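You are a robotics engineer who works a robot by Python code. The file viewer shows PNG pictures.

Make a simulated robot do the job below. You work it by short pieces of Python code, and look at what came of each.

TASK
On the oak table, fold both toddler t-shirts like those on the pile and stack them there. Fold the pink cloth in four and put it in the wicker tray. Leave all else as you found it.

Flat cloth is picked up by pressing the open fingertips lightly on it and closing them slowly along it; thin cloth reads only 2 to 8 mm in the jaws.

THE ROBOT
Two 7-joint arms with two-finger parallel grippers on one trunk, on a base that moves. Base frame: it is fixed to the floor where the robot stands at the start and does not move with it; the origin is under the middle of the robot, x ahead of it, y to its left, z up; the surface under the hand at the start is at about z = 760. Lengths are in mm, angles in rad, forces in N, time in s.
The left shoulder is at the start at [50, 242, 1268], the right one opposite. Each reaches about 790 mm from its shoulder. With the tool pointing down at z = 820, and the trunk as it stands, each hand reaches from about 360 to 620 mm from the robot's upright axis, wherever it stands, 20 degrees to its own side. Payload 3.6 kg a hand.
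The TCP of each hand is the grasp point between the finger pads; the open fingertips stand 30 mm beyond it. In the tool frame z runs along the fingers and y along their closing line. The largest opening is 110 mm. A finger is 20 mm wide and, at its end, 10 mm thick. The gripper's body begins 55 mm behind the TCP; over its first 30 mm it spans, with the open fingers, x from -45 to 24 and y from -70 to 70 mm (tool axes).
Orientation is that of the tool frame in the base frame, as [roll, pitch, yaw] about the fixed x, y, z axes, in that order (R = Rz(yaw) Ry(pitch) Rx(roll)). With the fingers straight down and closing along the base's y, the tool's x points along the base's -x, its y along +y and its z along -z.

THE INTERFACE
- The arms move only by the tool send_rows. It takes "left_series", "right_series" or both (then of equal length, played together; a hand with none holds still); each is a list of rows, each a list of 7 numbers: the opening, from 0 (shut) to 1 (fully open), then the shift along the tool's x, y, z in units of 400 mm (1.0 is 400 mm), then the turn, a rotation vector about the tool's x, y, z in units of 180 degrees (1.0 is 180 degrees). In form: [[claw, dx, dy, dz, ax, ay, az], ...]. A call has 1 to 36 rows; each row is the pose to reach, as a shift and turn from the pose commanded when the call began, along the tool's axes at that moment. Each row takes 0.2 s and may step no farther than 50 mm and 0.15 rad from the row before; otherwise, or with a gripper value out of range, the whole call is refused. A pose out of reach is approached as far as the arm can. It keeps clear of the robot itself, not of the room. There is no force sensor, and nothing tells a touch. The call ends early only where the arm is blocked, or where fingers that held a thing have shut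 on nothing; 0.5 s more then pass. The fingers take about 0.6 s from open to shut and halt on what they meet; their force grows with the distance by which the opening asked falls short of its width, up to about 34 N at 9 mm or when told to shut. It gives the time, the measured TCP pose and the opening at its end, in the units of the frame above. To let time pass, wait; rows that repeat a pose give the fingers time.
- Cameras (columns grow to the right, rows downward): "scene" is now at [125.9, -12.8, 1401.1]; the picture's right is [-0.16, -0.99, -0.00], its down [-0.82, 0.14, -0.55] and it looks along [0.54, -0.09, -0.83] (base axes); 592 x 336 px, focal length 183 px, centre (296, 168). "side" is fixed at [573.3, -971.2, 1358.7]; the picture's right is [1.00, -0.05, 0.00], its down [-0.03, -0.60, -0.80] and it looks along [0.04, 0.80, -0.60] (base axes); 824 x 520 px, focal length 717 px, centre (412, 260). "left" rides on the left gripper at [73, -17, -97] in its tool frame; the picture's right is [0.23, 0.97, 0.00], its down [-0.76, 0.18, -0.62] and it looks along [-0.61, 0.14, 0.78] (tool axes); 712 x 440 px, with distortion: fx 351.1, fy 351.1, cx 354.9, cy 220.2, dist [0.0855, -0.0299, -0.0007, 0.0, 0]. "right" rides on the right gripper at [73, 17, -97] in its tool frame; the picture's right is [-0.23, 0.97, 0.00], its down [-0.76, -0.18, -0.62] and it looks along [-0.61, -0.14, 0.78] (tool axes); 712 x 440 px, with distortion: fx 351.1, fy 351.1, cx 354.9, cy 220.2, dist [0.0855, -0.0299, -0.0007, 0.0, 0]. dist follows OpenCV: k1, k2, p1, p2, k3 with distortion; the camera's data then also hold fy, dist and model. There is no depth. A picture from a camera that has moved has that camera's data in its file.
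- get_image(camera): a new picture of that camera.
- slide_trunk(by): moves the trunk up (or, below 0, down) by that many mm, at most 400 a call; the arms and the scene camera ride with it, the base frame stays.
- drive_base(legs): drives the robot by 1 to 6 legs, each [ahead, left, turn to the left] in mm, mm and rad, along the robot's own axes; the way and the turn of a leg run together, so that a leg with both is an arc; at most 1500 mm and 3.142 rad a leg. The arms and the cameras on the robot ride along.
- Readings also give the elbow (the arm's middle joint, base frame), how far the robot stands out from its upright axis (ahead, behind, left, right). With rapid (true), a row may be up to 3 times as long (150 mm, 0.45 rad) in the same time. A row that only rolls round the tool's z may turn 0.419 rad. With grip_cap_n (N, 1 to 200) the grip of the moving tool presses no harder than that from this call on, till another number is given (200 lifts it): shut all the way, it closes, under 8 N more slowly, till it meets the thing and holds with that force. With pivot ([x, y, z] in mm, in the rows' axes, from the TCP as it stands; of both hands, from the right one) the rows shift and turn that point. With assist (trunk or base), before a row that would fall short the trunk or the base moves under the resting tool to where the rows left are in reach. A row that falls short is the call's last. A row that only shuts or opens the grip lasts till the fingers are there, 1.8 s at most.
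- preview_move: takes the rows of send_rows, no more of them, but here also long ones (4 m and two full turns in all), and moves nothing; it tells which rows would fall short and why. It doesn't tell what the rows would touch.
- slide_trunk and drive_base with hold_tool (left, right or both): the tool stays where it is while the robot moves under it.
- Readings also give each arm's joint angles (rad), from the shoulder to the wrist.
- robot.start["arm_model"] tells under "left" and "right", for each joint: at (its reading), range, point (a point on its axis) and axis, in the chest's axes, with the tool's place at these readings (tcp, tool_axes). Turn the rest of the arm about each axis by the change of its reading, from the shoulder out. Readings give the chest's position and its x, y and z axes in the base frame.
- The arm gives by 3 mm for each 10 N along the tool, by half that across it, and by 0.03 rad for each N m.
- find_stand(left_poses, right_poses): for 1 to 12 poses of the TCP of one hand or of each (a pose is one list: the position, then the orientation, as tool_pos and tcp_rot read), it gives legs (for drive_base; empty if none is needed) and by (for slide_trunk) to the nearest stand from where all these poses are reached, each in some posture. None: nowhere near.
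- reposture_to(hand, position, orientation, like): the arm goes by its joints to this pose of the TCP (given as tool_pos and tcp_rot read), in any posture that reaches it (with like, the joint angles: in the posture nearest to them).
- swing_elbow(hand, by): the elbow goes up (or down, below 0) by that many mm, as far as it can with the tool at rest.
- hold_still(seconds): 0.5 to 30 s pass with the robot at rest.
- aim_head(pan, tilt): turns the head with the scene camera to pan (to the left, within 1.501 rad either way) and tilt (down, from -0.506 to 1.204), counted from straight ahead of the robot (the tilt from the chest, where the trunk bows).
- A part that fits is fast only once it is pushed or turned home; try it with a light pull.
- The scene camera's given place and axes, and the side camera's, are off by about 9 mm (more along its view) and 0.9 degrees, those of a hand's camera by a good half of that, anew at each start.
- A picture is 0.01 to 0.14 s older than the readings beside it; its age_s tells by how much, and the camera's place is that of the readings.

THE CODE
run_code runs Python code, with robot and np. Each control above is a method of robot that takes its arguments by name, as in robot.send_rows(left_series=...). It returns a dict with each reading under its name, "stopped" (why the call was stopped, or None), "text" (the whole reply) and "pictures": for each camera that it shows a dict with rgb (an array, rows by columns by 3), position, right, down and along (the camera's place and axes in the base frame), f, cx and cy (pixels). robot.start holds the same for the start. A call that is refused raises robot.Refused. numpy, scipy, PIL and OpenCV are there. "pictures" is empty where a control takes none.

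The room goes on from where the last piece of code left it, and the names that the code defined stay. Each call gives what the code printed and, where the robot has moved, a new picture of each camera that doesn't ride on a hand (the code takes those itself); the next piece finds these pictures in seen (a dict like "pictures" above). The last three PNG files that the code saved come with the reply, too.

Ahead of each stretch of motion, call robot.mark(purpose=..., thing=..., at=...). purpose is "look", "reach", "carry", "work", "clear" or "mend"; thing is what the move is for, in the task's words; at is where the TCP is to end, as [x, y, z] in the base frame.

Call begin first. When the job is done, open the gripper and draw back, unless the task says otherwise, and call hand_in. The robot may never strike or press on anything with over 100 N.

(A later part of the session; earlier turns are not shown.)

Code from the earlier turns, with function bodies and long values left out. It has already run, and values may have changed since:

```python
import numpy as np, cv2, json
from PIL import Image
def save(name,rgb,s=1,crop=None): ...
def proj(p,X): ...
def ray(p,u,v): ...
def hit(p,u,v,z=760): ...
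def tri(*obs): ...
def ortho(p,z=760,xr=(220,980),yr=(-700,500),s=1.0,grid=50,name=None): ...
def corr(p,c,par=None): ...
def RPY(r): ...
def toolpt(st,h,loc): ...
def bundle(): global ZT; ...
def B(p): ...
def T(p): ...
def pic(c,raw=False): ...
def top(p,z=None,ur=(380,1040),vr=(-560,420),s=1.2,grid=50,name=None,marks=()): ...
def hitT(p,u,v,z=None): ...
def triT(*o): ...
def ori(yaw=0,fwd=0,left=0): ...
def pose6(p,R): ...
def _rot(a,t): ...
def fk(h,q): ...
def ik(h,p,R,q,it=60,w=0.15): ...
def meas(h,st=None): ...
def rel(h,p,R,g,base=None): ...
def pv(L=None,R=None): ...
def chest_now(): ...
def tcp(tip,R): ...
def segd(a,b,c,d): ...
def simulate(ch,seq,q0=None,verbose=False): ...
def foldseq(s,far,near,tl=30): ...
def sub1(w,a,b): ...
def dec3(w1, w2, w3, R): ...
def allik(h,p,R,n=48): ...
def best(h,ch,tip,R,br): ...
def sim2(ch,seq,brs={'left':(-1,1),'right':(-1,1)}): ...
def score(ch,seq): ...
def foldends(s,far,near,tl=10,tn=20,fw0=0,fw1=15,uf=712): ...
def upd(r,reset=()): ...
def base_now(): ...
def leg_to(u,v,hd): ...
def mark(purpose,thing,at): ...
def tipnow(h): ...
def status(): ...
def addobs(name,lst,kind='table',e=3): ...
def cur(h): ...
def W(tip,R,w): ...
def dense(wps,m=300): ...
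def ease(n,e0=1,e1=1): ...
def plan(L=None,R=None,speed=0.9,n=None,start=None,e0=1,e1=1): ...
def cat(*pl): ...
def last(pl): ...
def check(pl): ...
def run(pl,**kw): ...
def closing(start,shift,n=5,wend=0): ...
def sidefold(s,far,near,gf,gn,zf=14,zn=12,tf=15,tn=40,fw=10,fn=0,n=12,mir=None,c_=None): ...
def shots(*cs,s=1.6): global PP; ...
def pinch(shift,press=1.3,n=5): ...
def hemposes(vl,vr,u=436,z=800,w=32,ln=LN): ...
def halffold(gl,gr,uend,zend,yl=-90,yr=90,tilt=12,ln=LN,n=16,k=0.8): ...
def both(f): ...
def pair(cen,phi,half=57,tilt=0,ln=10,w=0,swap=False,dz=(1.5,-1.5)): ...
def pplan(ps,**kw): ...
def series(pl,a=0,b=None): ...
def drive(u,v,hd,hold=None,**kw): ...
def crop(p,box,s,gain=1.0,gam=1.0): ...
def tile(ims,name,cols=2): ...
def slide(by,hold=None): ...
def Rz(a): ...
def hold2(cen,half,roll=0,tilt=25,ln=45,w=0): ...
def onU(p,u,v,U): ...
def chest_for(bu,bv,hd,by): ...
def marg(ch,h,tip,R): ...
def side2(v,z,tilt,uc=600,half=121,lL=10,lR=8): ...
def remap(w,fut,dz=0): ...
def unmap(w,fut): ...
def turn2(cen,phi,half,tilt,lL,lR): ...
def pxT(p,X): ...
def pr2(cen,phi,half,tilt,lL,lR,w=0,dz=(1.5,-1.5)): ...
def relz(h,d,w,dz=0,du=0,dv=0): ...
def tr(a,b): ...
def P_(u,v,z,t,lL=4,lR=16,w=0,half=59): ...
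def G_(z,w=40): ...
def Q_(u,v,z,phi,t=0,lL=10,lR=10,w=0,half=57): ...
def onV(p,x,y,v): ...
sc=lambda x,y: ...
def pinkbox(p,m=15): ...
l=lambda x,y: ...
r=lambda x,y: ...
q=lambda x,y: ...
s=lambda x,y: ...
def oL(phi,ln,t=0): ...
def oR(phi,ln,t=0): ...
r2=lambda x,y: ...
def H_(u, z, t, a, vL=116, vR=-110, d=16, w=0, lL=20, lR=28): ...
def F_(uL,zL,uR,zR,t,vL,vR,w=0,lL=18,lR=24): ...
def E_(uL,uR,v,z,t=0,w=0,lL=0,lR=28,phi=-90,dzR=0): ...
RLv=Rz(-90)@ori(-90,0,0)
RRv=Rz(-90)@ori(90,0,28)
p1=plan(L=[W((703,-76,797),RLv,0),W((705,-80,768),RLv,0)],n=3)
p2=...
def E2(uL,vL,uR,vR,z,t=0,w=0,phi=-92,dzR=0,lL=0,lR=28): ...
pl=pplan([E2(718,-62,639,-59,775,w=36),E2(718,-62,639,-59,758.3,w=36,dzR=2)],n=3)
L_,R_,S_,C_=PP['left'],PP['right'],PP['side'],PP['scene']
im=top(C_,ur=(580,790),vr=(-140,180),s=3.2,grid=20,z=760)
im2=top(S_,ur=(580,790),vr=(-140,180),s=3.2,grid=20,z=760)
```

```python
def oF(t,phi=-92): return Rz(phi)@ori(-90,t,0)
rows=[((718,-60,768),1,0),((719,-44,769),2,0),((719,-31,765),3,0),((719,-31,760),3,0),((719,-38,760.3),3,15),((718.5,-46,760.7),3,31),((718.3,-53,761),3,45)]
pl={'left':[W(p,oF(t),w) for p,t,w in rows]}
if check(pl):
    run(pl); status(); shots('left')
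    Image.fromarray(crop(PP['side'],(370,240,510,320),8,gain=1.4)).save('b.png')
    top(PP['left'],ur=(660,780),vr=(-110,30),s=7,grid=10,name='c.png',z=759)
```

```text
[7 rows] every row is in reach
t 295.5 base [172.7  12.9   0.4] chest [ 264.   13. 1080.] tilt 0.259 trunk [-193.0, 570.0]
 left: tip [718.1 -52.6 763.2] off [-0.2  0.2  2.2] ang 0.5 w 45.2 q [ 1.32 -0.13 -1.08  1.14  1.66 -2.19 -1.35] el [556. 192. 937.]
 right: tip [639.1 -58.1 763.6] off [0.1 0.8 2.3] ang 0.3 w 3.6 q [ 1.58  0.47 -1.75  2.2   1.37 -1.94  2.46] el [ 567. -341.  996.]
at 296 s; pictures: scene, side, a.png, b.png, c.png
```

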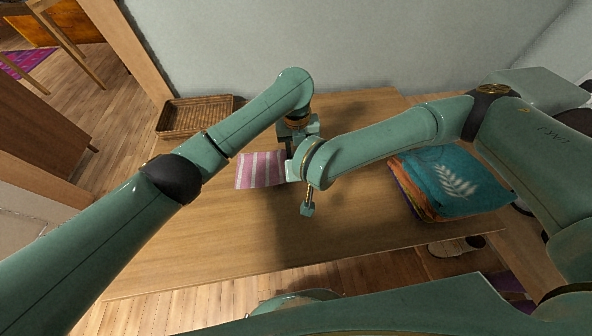

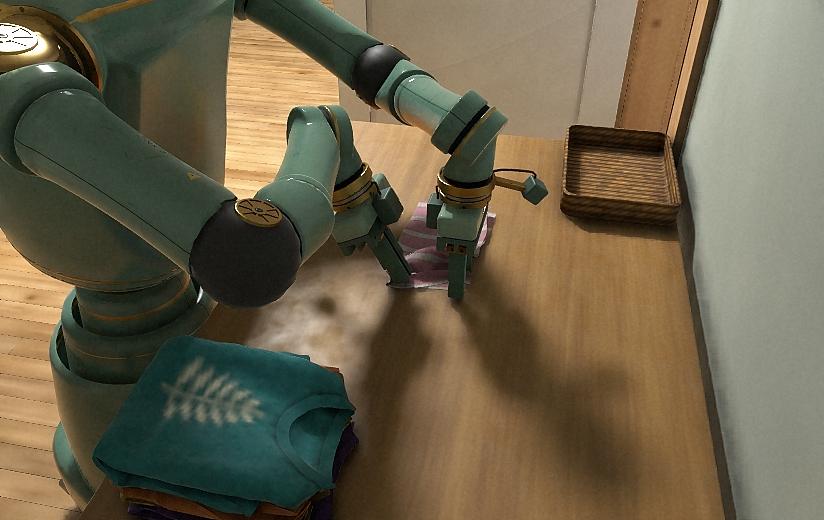

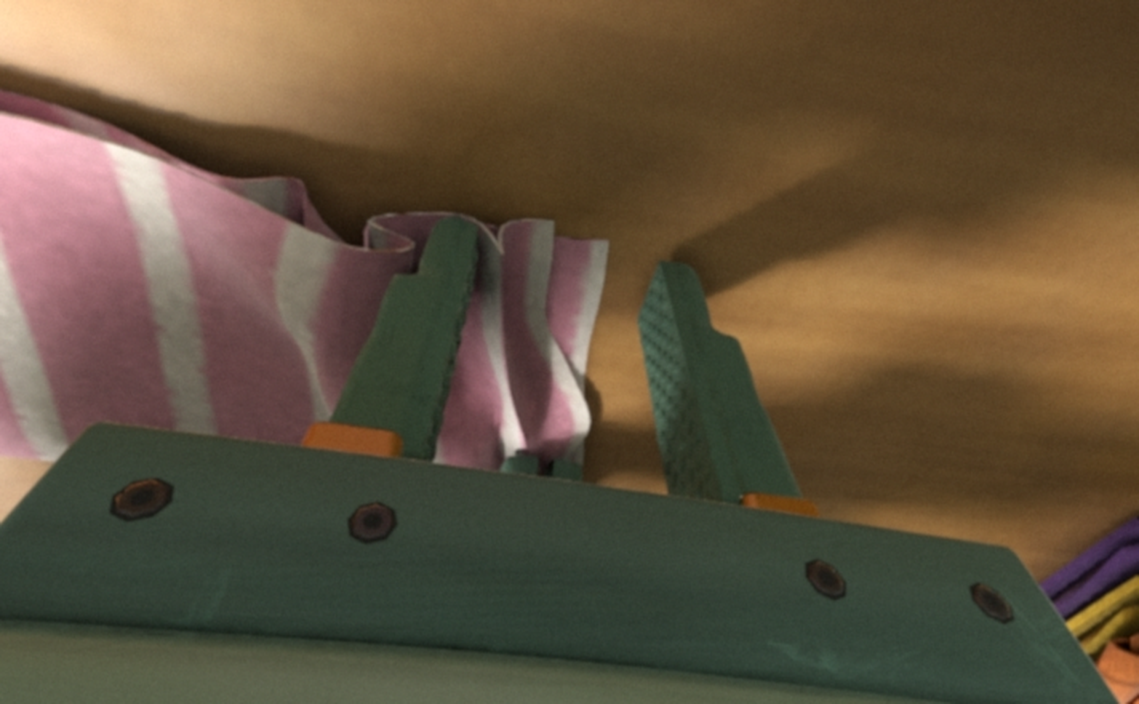

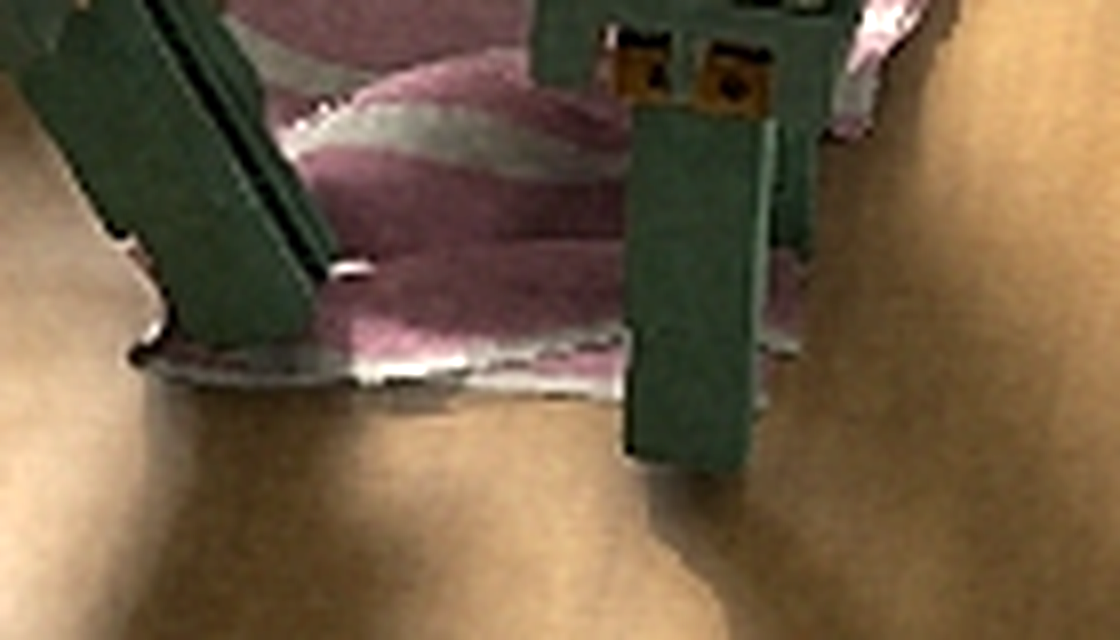

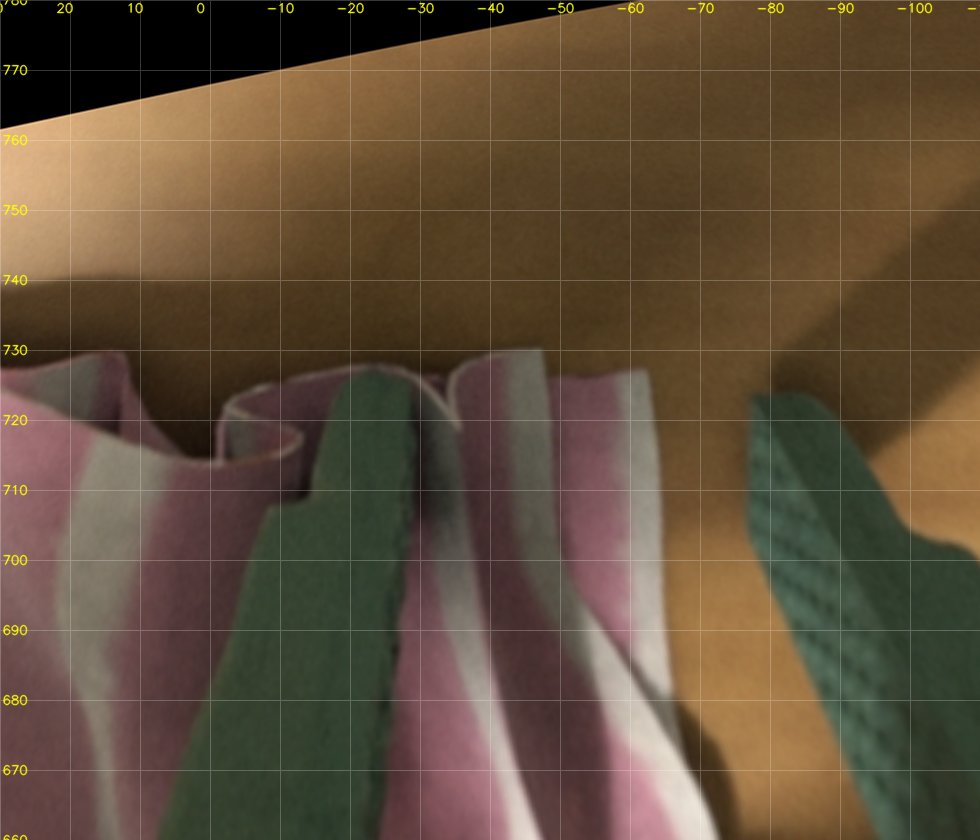

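```python
vi=-30.3
rows=[(36,3,760.7),(26,3,760.3),(26,-1.1,757.2),(26,-1.1,757.0),(21,-1.2,757),(16,-1.4,757),(12,-1.6,757),(8,-1.8,757.5),(0,-1.8,759)]
pl={'left':[W((718.3,vi-max(w,3)/2,z),oF(t),w) for w,t,z in rows]}
if check(pl):
    run(pl); status(); shots('left')
    Image.fromarray(crop(PP['side'],(370,240,510,320),8,gain=1.4)).save('b.png')
    Image.fromarray(crop(PP['left'],(270,100,440,230),7,gain=1.9)).save('c.png')
```

```text
[9 rows] every row is in reach
t 297.7 base [172.7  12.9   0.4] chest [ 264.   13. 1079.] tilt 0.259 trunk [-193.0, 570.0]
 left: tip [716.7 -33.9 761.9] off [-1.4 -2.   2.9] ang 0.5 w 2.5 q [ 1.34 -0.1  -1.11  1.16  1.72 -2.27 -1.3 ] el [560. 199. 940.]
 right: tip [639.3 -58.2 763.7] off [0.2 0.6 2.3] ang 0.4 w 3.6 q [ 1.58  0.47 -1.75  2.2   1.37 -1.94  2.46] el [ 567. -341.  996.]
at 298 s; pictures: scene, side, a.png, b.png, c.png
```

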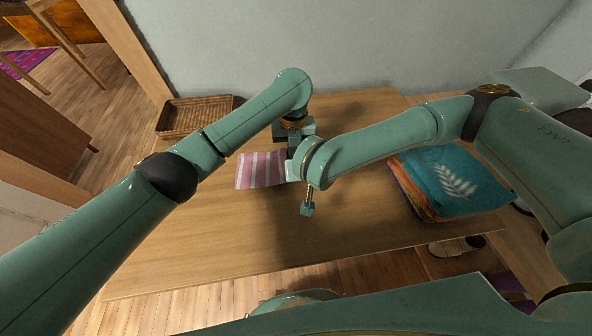

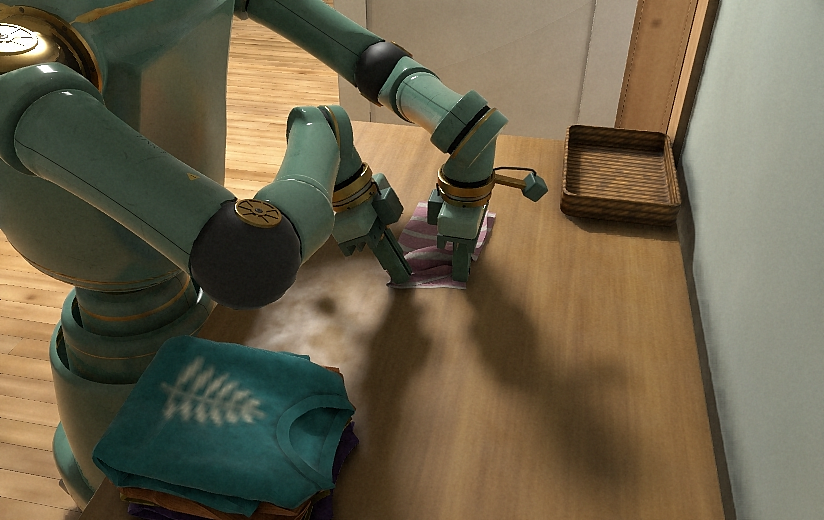

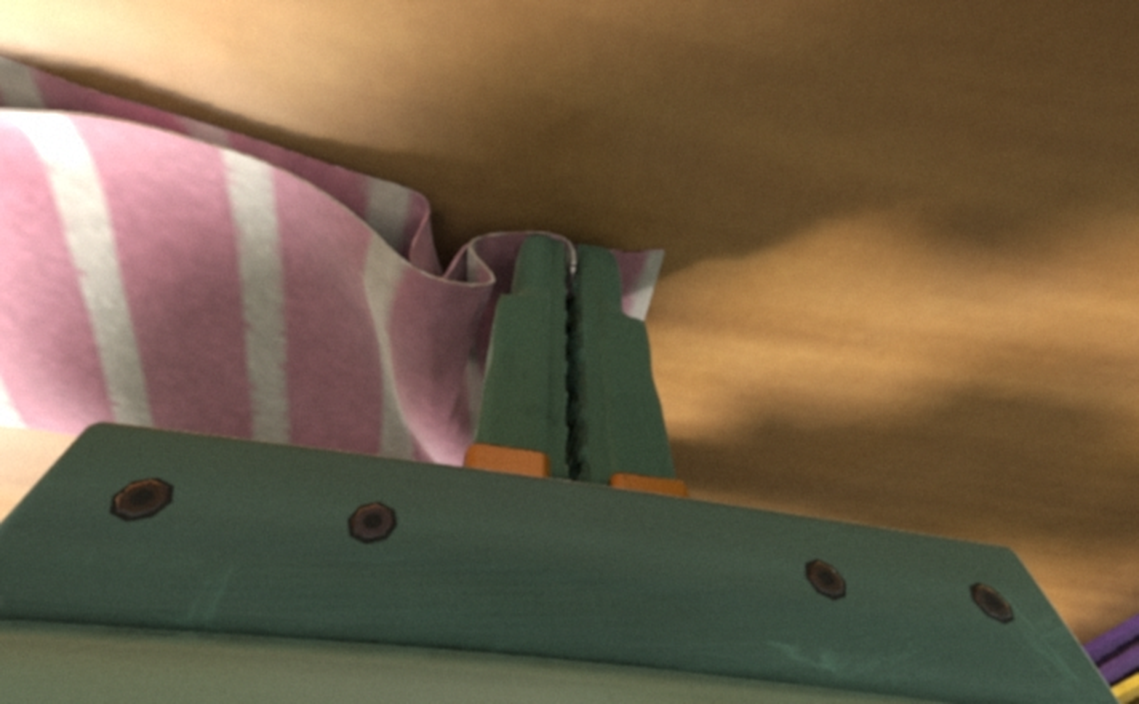

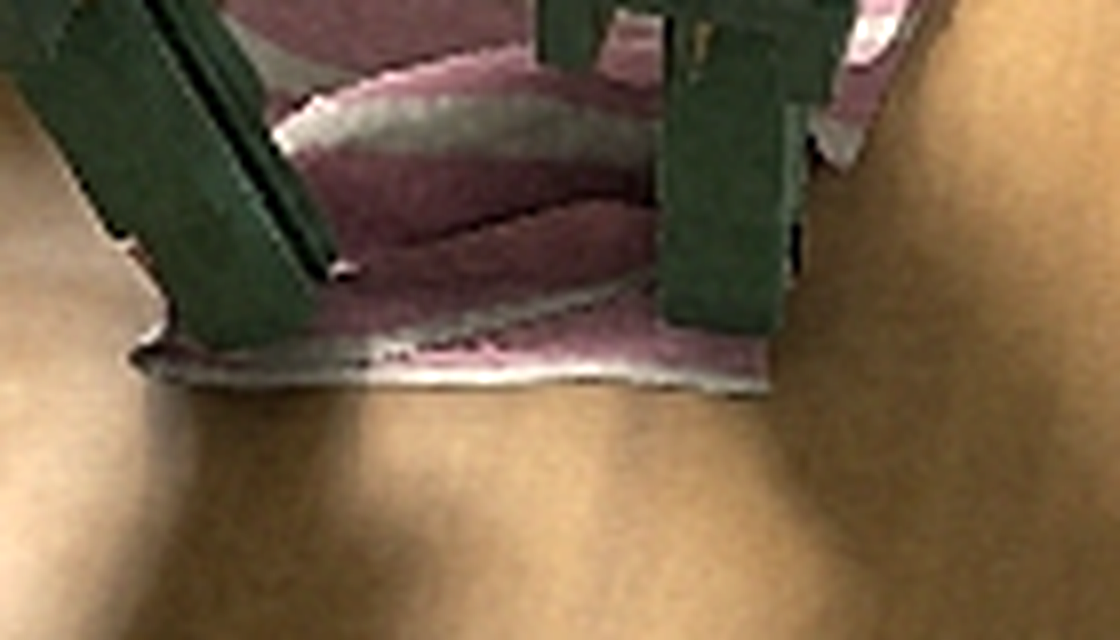

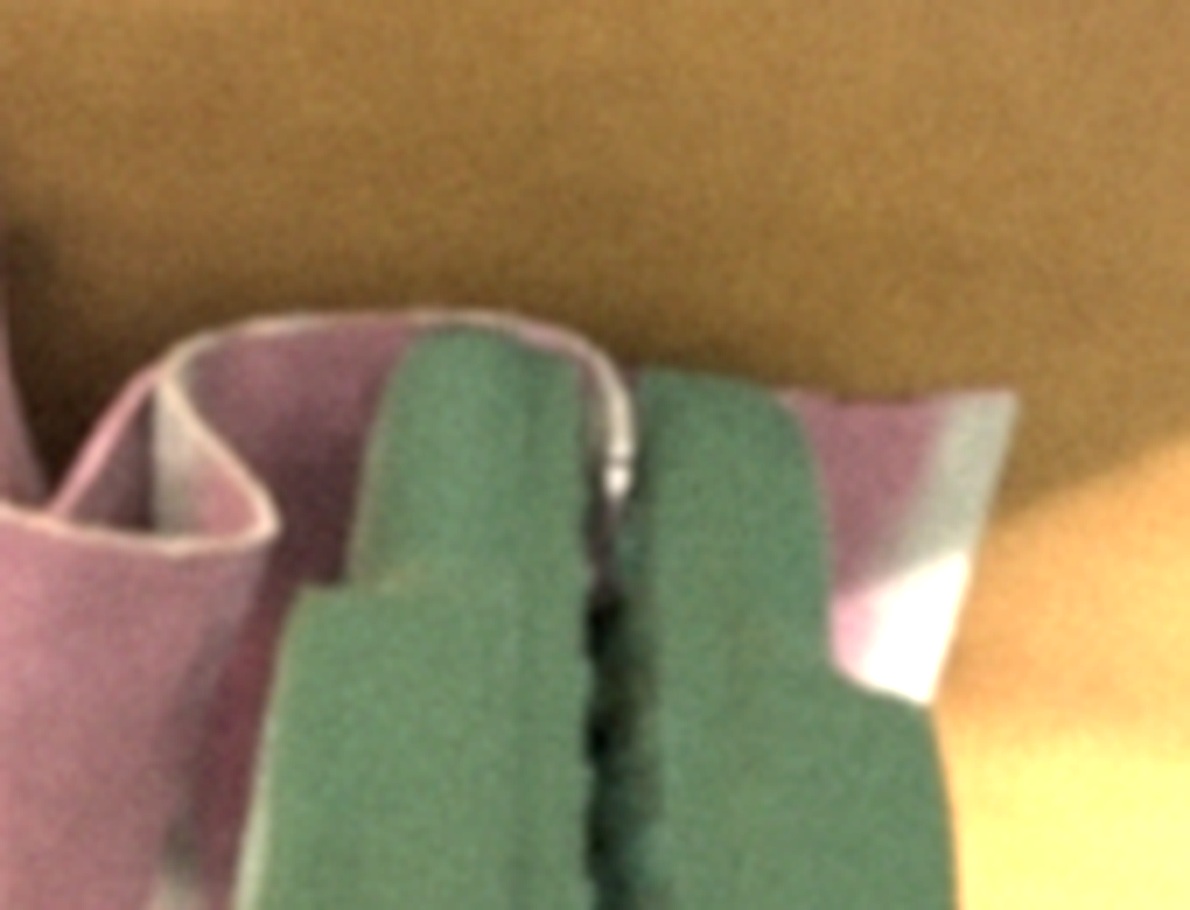

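```python
pts=[((718,-48,780),(640,-57,780),0),((720,-46,803),(641,-44,803),2),((724,-10,827),(643,-5,827),6),((730,45,821),(644,48,821),12),((734,78,799),(645,82,799),17),((736,91,777),(646,95,778),20)]
wp=[{'left':W(a,Rz(-93)@ori(-90,t,0),0),'right':W(b,Rz(-93)@ori(90,t,28),0)} for a,b,t in pts]
fo=pplan(wp,speed=0.6)
if check(fo):
    mark('work','pink cloth: second fold',(736,101,805))
    run(fo); status(); shots('left','right')
    Image.fromarray(crop(PP['side'],(360,150,540,310),6,gain=1.4)).save('c.png')
```

```text
[9 rows] every row is in reach
t 300.1 base [172.7  12.9   0.4] chest [ 265.   13. 1080.] tilt 0.26 trunk [-193.0, 570.0]
 left: tip [733.8  91.6 776.1] off [-2.   0.6 -0.9] ang 0.3 w 2.3 q [ 1.11  0.32 -0.74  1.52  1.82 -2.16 -1.62] el [522. 334. 891.]
 right: tip [648.3  95.3 778.7] off [2.1 0.3 0.5] ang 0.4 w 1.7 q [ 1.73 -0.31 -1.86  1.42  1.9  -2.2   2.6 ] el [ 571. -105. 1038.]
at 300 s; pictures: scene, side, a.png, b.png, c.png
```

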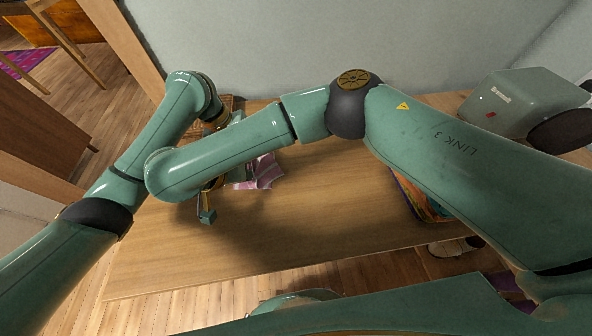

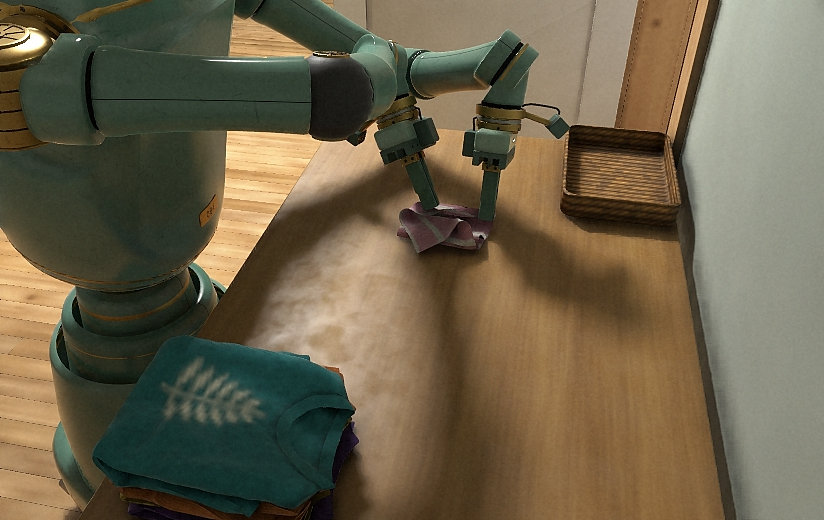

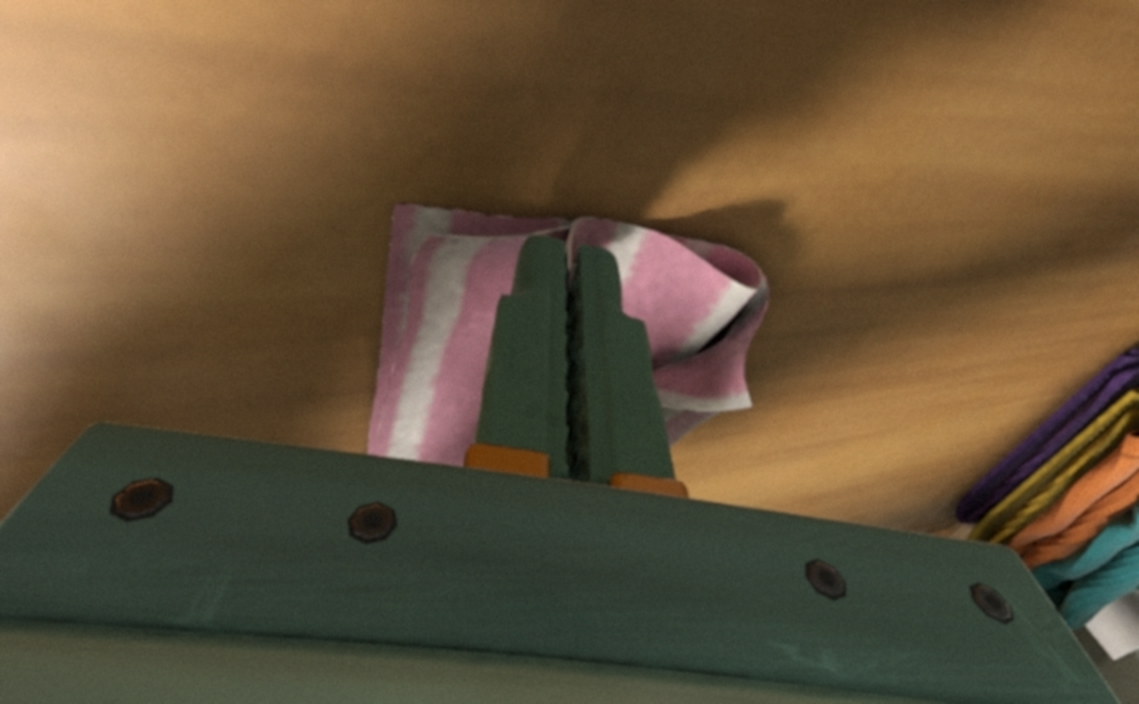

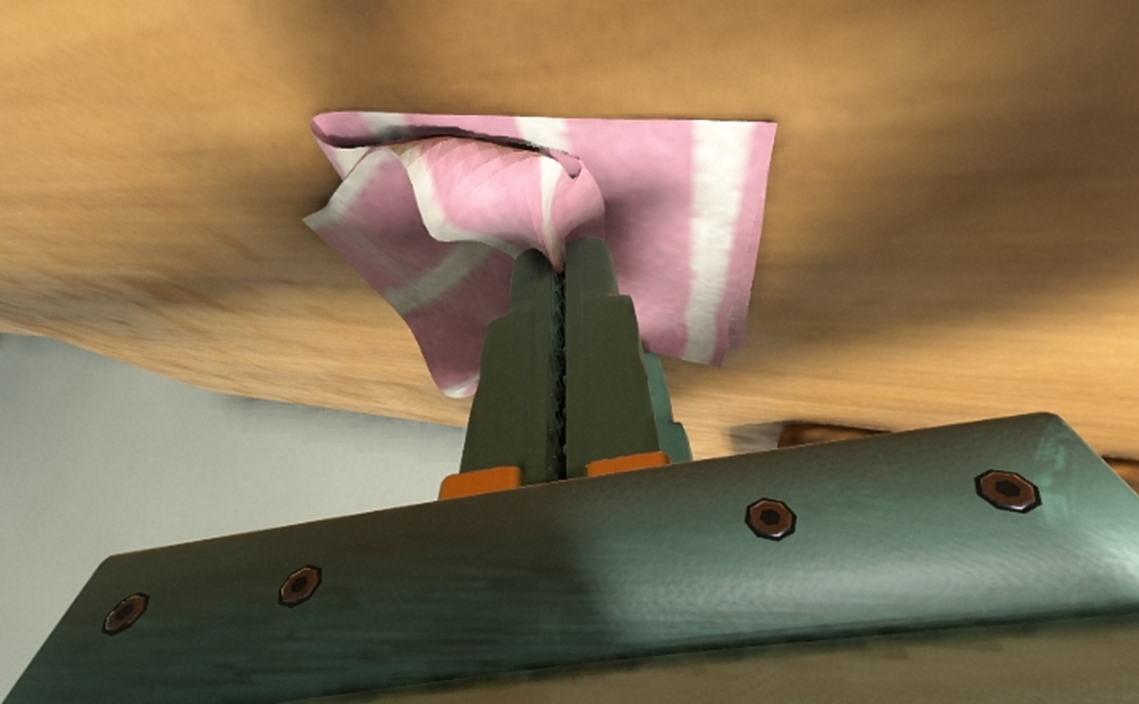

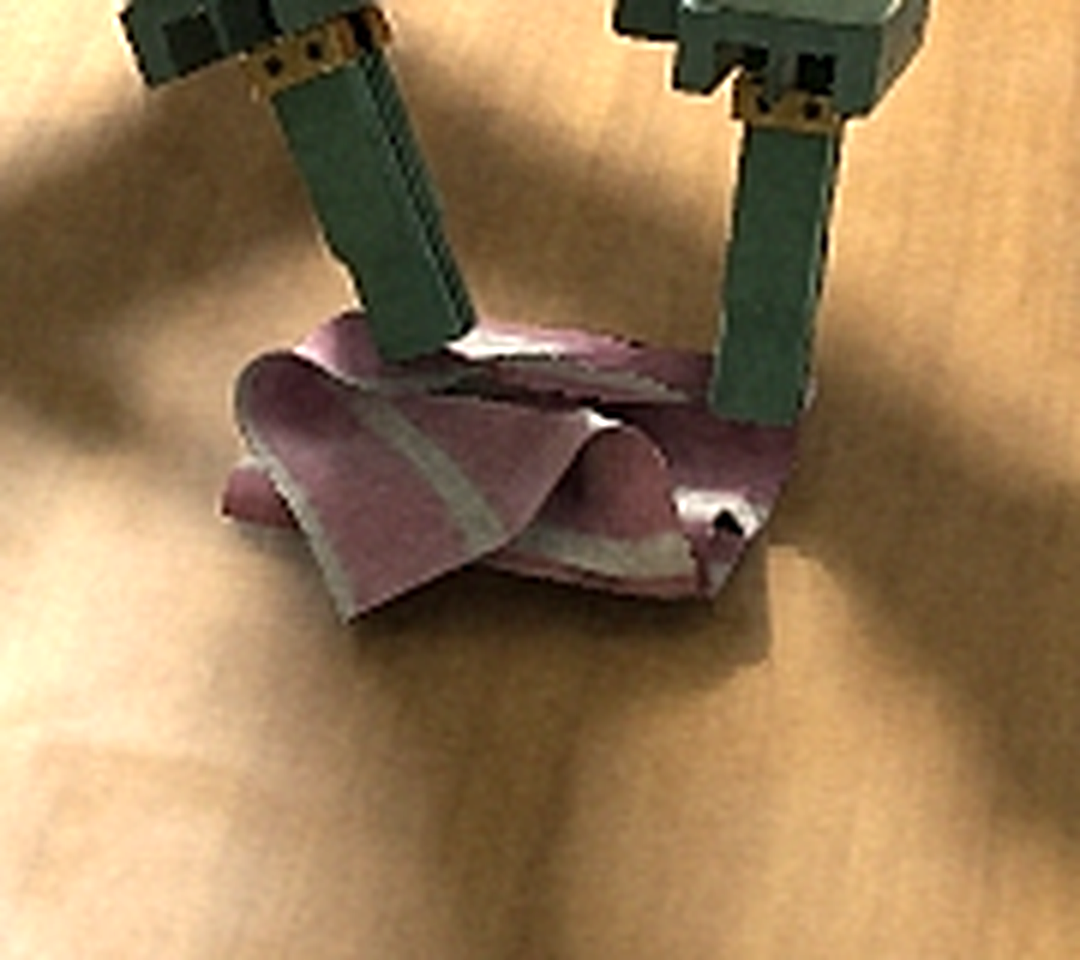

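```python
L_,R_,S_,C_=PP['left'],PP['right'],PP['side'],PP['scene']
top(L_,ur=(600,790),vr=(-30,180),s=4.4,grid=10,name='a.png',z=760)
top(R_,ur=(600,790),vr=(-30,180),s=4.4,grid=10,name='b.png',z=760)
s6=lambda x,y:(S_,360+x/6,150+y/6)
print('loose corner',triT((L_,752/1.6,406/1.6),(R_,302/1.6,220/1.6),s6(347,622)))
print('far left',hitT(L_,393/1.6,205/1.6,759),'near left',hitT(R_,777/1.6,123/1.6,760),'fold near',triT((R_,312/1.6,122/1.6),s6(222,510)),'fold far',triT((L_,768/1.6,290/1.6),s6(712,595)))
```

```text
loose corner (array([652. , -10.5, 765.1]), array([4. , 3.7, 3.8]))
far left [744.18098198 132.4874217  759.        ] near left [623.21293206 144.02693614 760.        ] fold near (array([609.7,  36.8, 762.2]), array([0., 0.])) fold far (array([726.9,  16.8, 771.9]), array([4.9, 4.9]))
at 300 s; pictures: a.png, b.png
```

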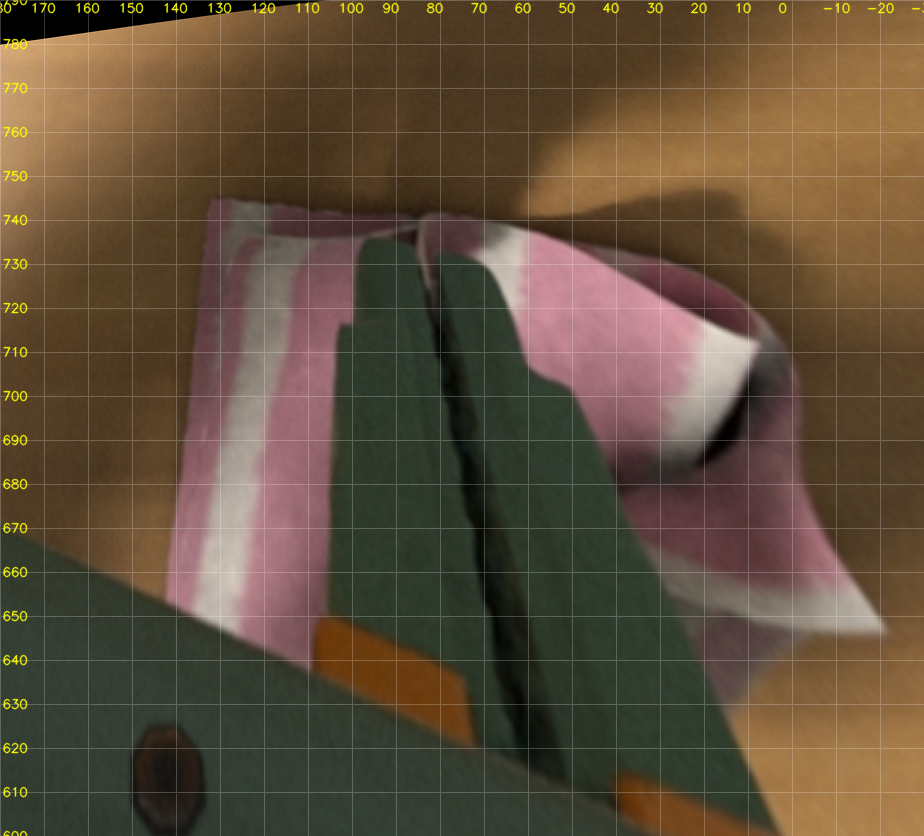

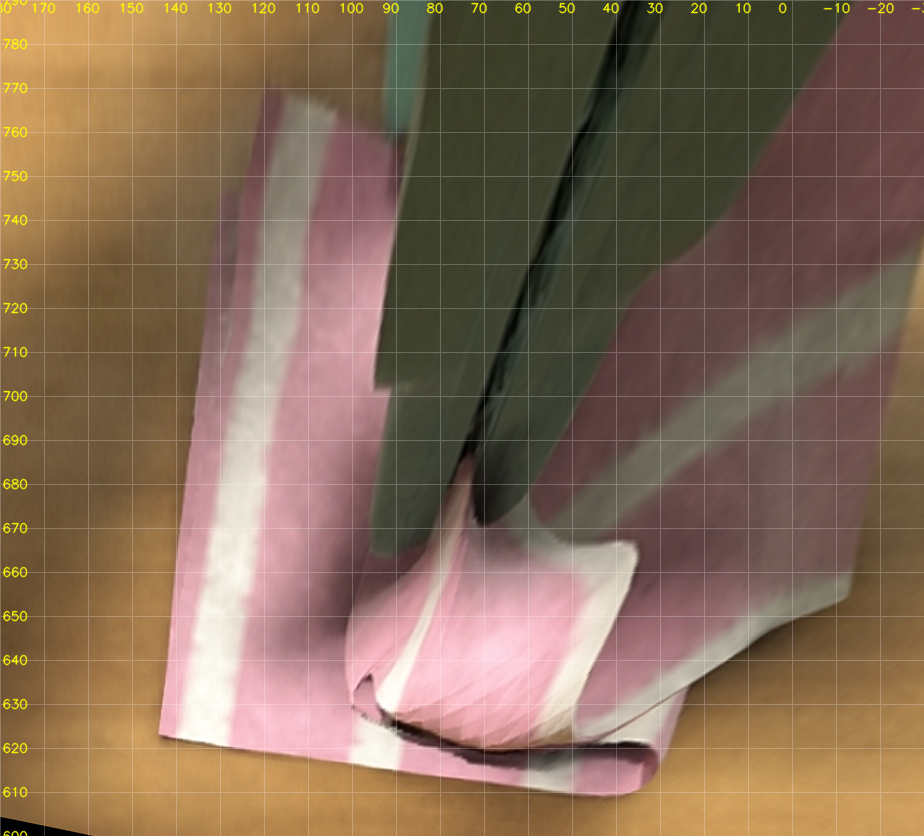

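```python
def X_(a,b,t,w,lR=28): return {'left':W(a,Rz(-93)@ori(-90,t,0),w),'right':W(b,Rz(-93)@ori(90,t,lR),w)}
p1=pplan([X_((735,95,774),(648,99,778),15,22),X_((736,112,771),(649,116,776),8,24),X_((738,136,772),(651,138,777),3,24),X_((740,148,790),(652,148,795),0,24)],n=5,e1=0)
p2=pplan([X_((745,140,825),(648,110,840),0,24),{'left':W((750,135,835),Rz(-93)@ori(-90,0,0),24),'right':W((645,0,825),Rz(-93)@ori(90,0,12),26)}],start=last(p1),e0=0)
pl=cat(p1,p2)
if check(pl):
    mark('mend','pink cloth loose corner',(655,-3,795))
    run(pl); status(); shots('left','right')
    Image.fromarray(crop(PP['side'],(360,150,540,310),6,gain=1.4)).save('c.png')
```

```text
[10 rows] every row is in reach
t 302.5 base [172.7  12.9   0.4] chest [ 265.   13. 1079.] tilt 0.261 trunk [-193.0, 570.0]
 left: tip [750.1 134.7 833.8] off [ 0.3 -0.3 -1.2] ang 0.3 w 23.4 q [ 1.44  0.35 -1.02  1.47  2.09 -2.46 -1.31] el [565. 341. 972.]
 right: tip [645.4   0.3 824. ] off [ 0.4  0.2 -1. ] ang 0.3 w 25.8 q [ 1.7   0.29 -1.55  1.93  1.89 -1.98  2.34] el [ 591. -287. 1035.]
at 303 s; pictures: scene, side, a.png, b.png, c.png
```

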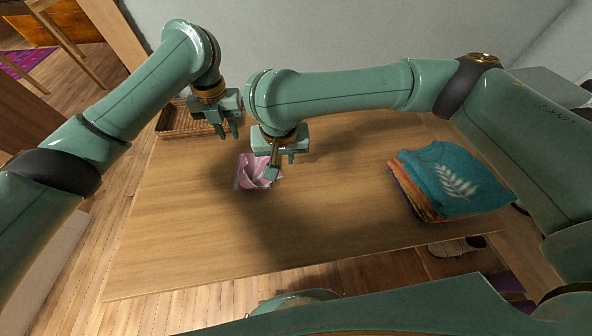

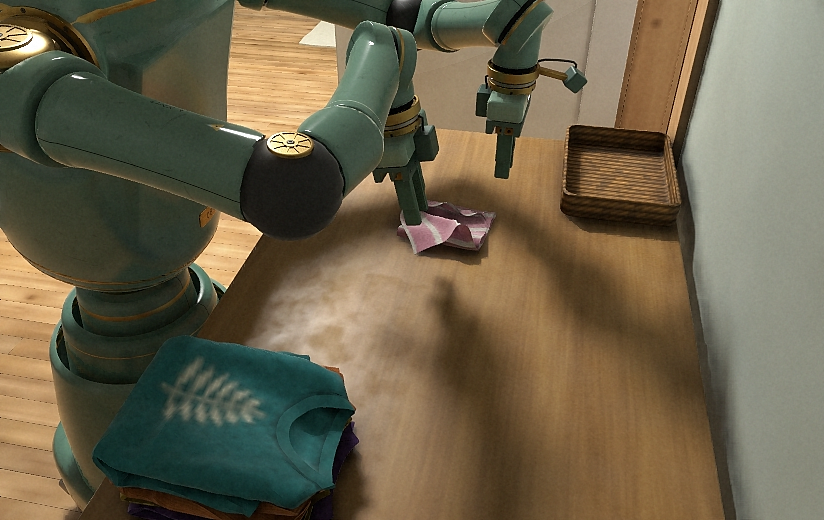

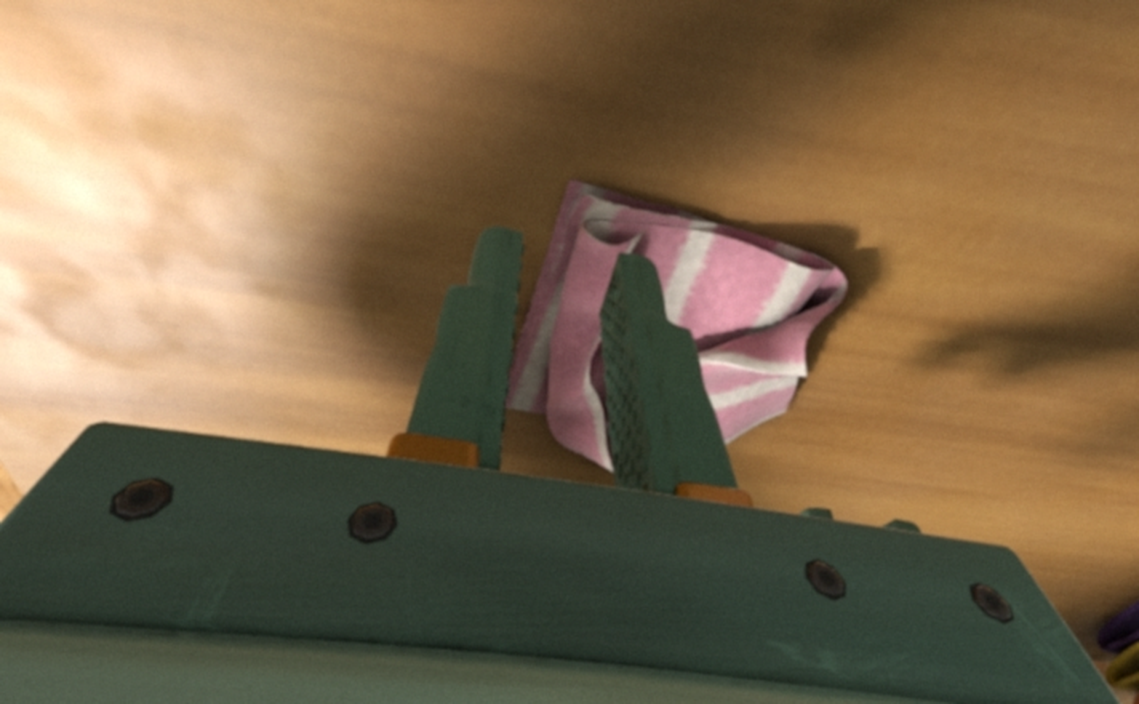

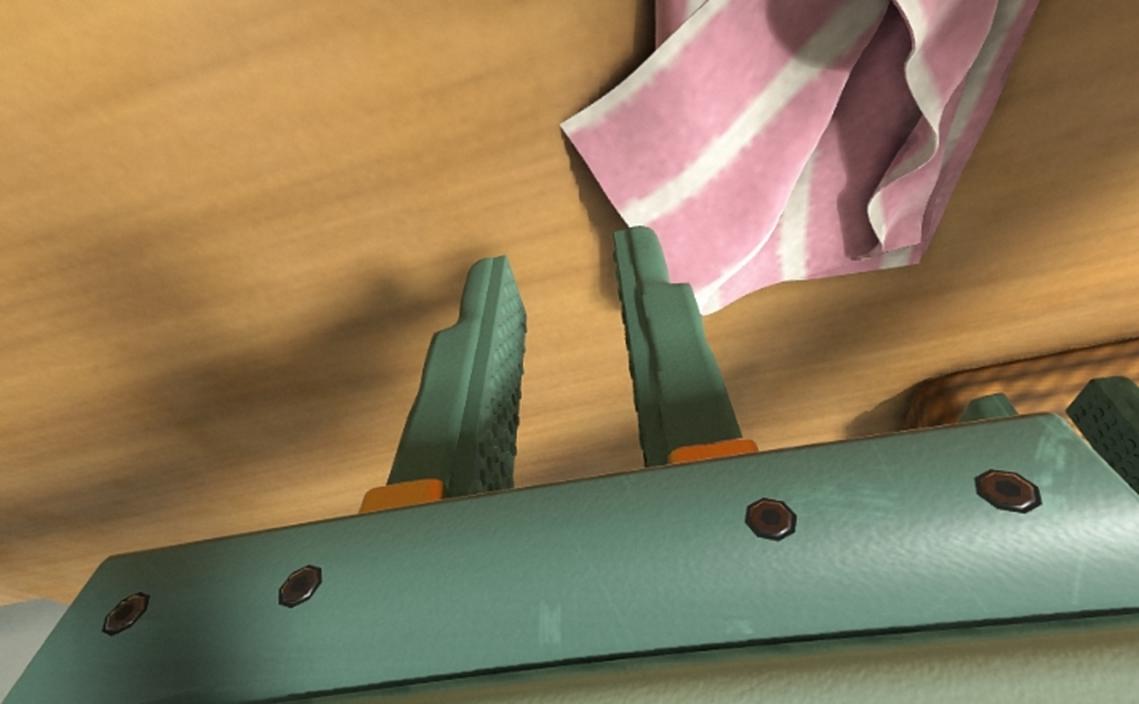

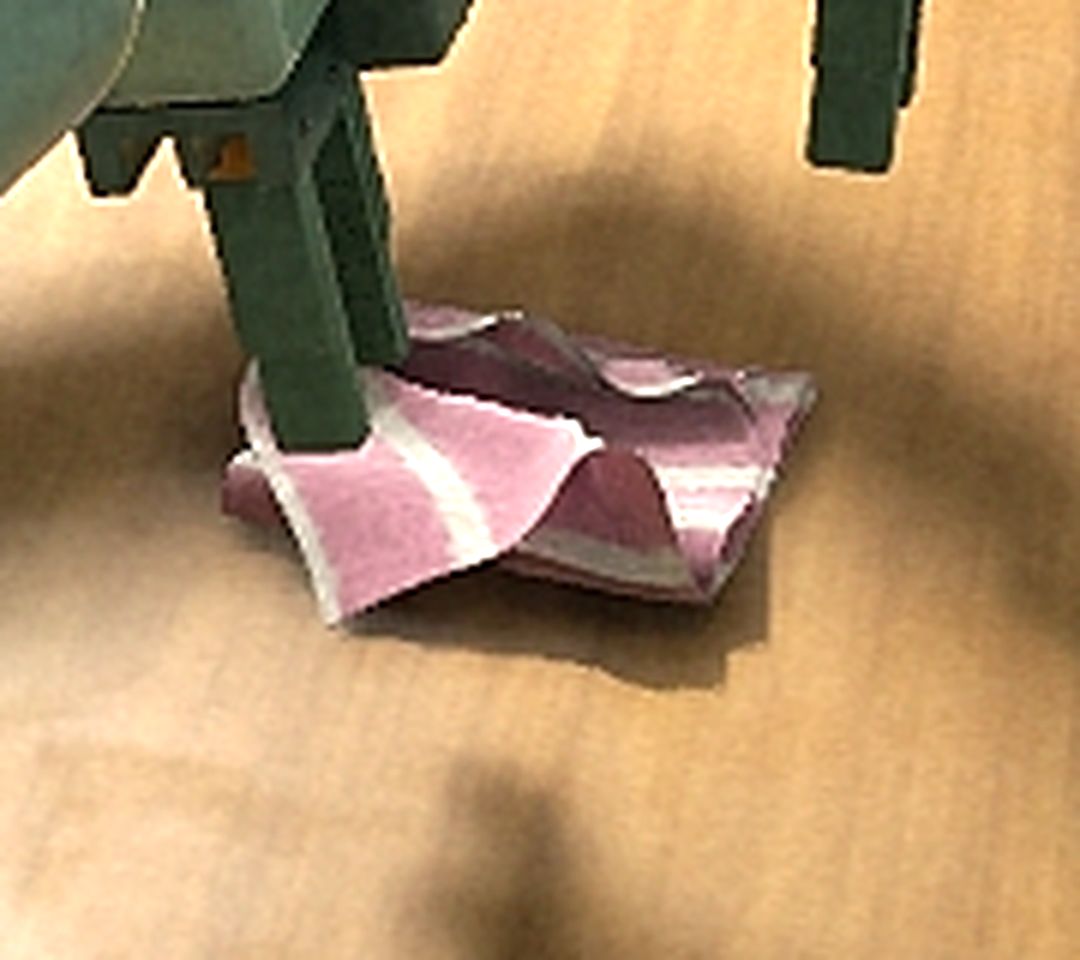

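```python
L_,R_,S_,C_=PP['left'],PP['right'],PP['side'],PP['scene']
Image.fromarray(crop(L_,(300,95,545,310),5,gain=1.3)).save('a.png')
Image.fromarray(crop(R_,(340,0,660,210),4,gain=1.1)).save('b.png')
Image.fromarray(crop(C_,(220,140,300,205),14,gain=1.2)).save('c.png')
l=lambda x,y:(L_,x/1.6,y/1.6); r=lambda x,y:(R_,x/1.6,y/1.6); s6=lambda x,y:(S_,360+x/6,150+y/6)
print('inner corner',triT(l(641,233),r(885,252)))
print('crease far',triT(l(583,225),r(920,243)))
print('edge',triT(r(868,203),s6(715,378)),triT(r(938,140),s6(650,397)),triT(r(905,65),s6(520,315)))
print('loose corner',triT(r(560,125),s6(335,625)),triT(r(560,125),l(788,412)))
print('far left',hitT(*l(570,181),759),hitT(*r(920,263),759),'near left',hitT(*l(505,408),760))
```

```text
inner corner (array([731. , 106.1, 766. ]), array([3.8, 3.8]))
crease far (array([731.4, 124.1, 763.5]), array([0.8, 0.8]))
edge (array([715.5, 108.9, 760.6]), array([7.6, 7.6])) (array([700.7, 131.7, 744.6]), array([0.8, 0.8])) (array([662.1, 111. , 768.9]), array([11.1, 11.1]))
loose corner (array([643.8,   1.6, 757.7]), array([1., 1.])) (array([643.5,   1.3, 756.2]), array([0.2, 0.2]))
far left [745.21437828 132.36898829 759.        ] [748.47798875 128.21112931 759.        ] near left [624.87495609 143.85600976 760.        ]
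at 303 s; pictures: a.png, b.png, c.png
```

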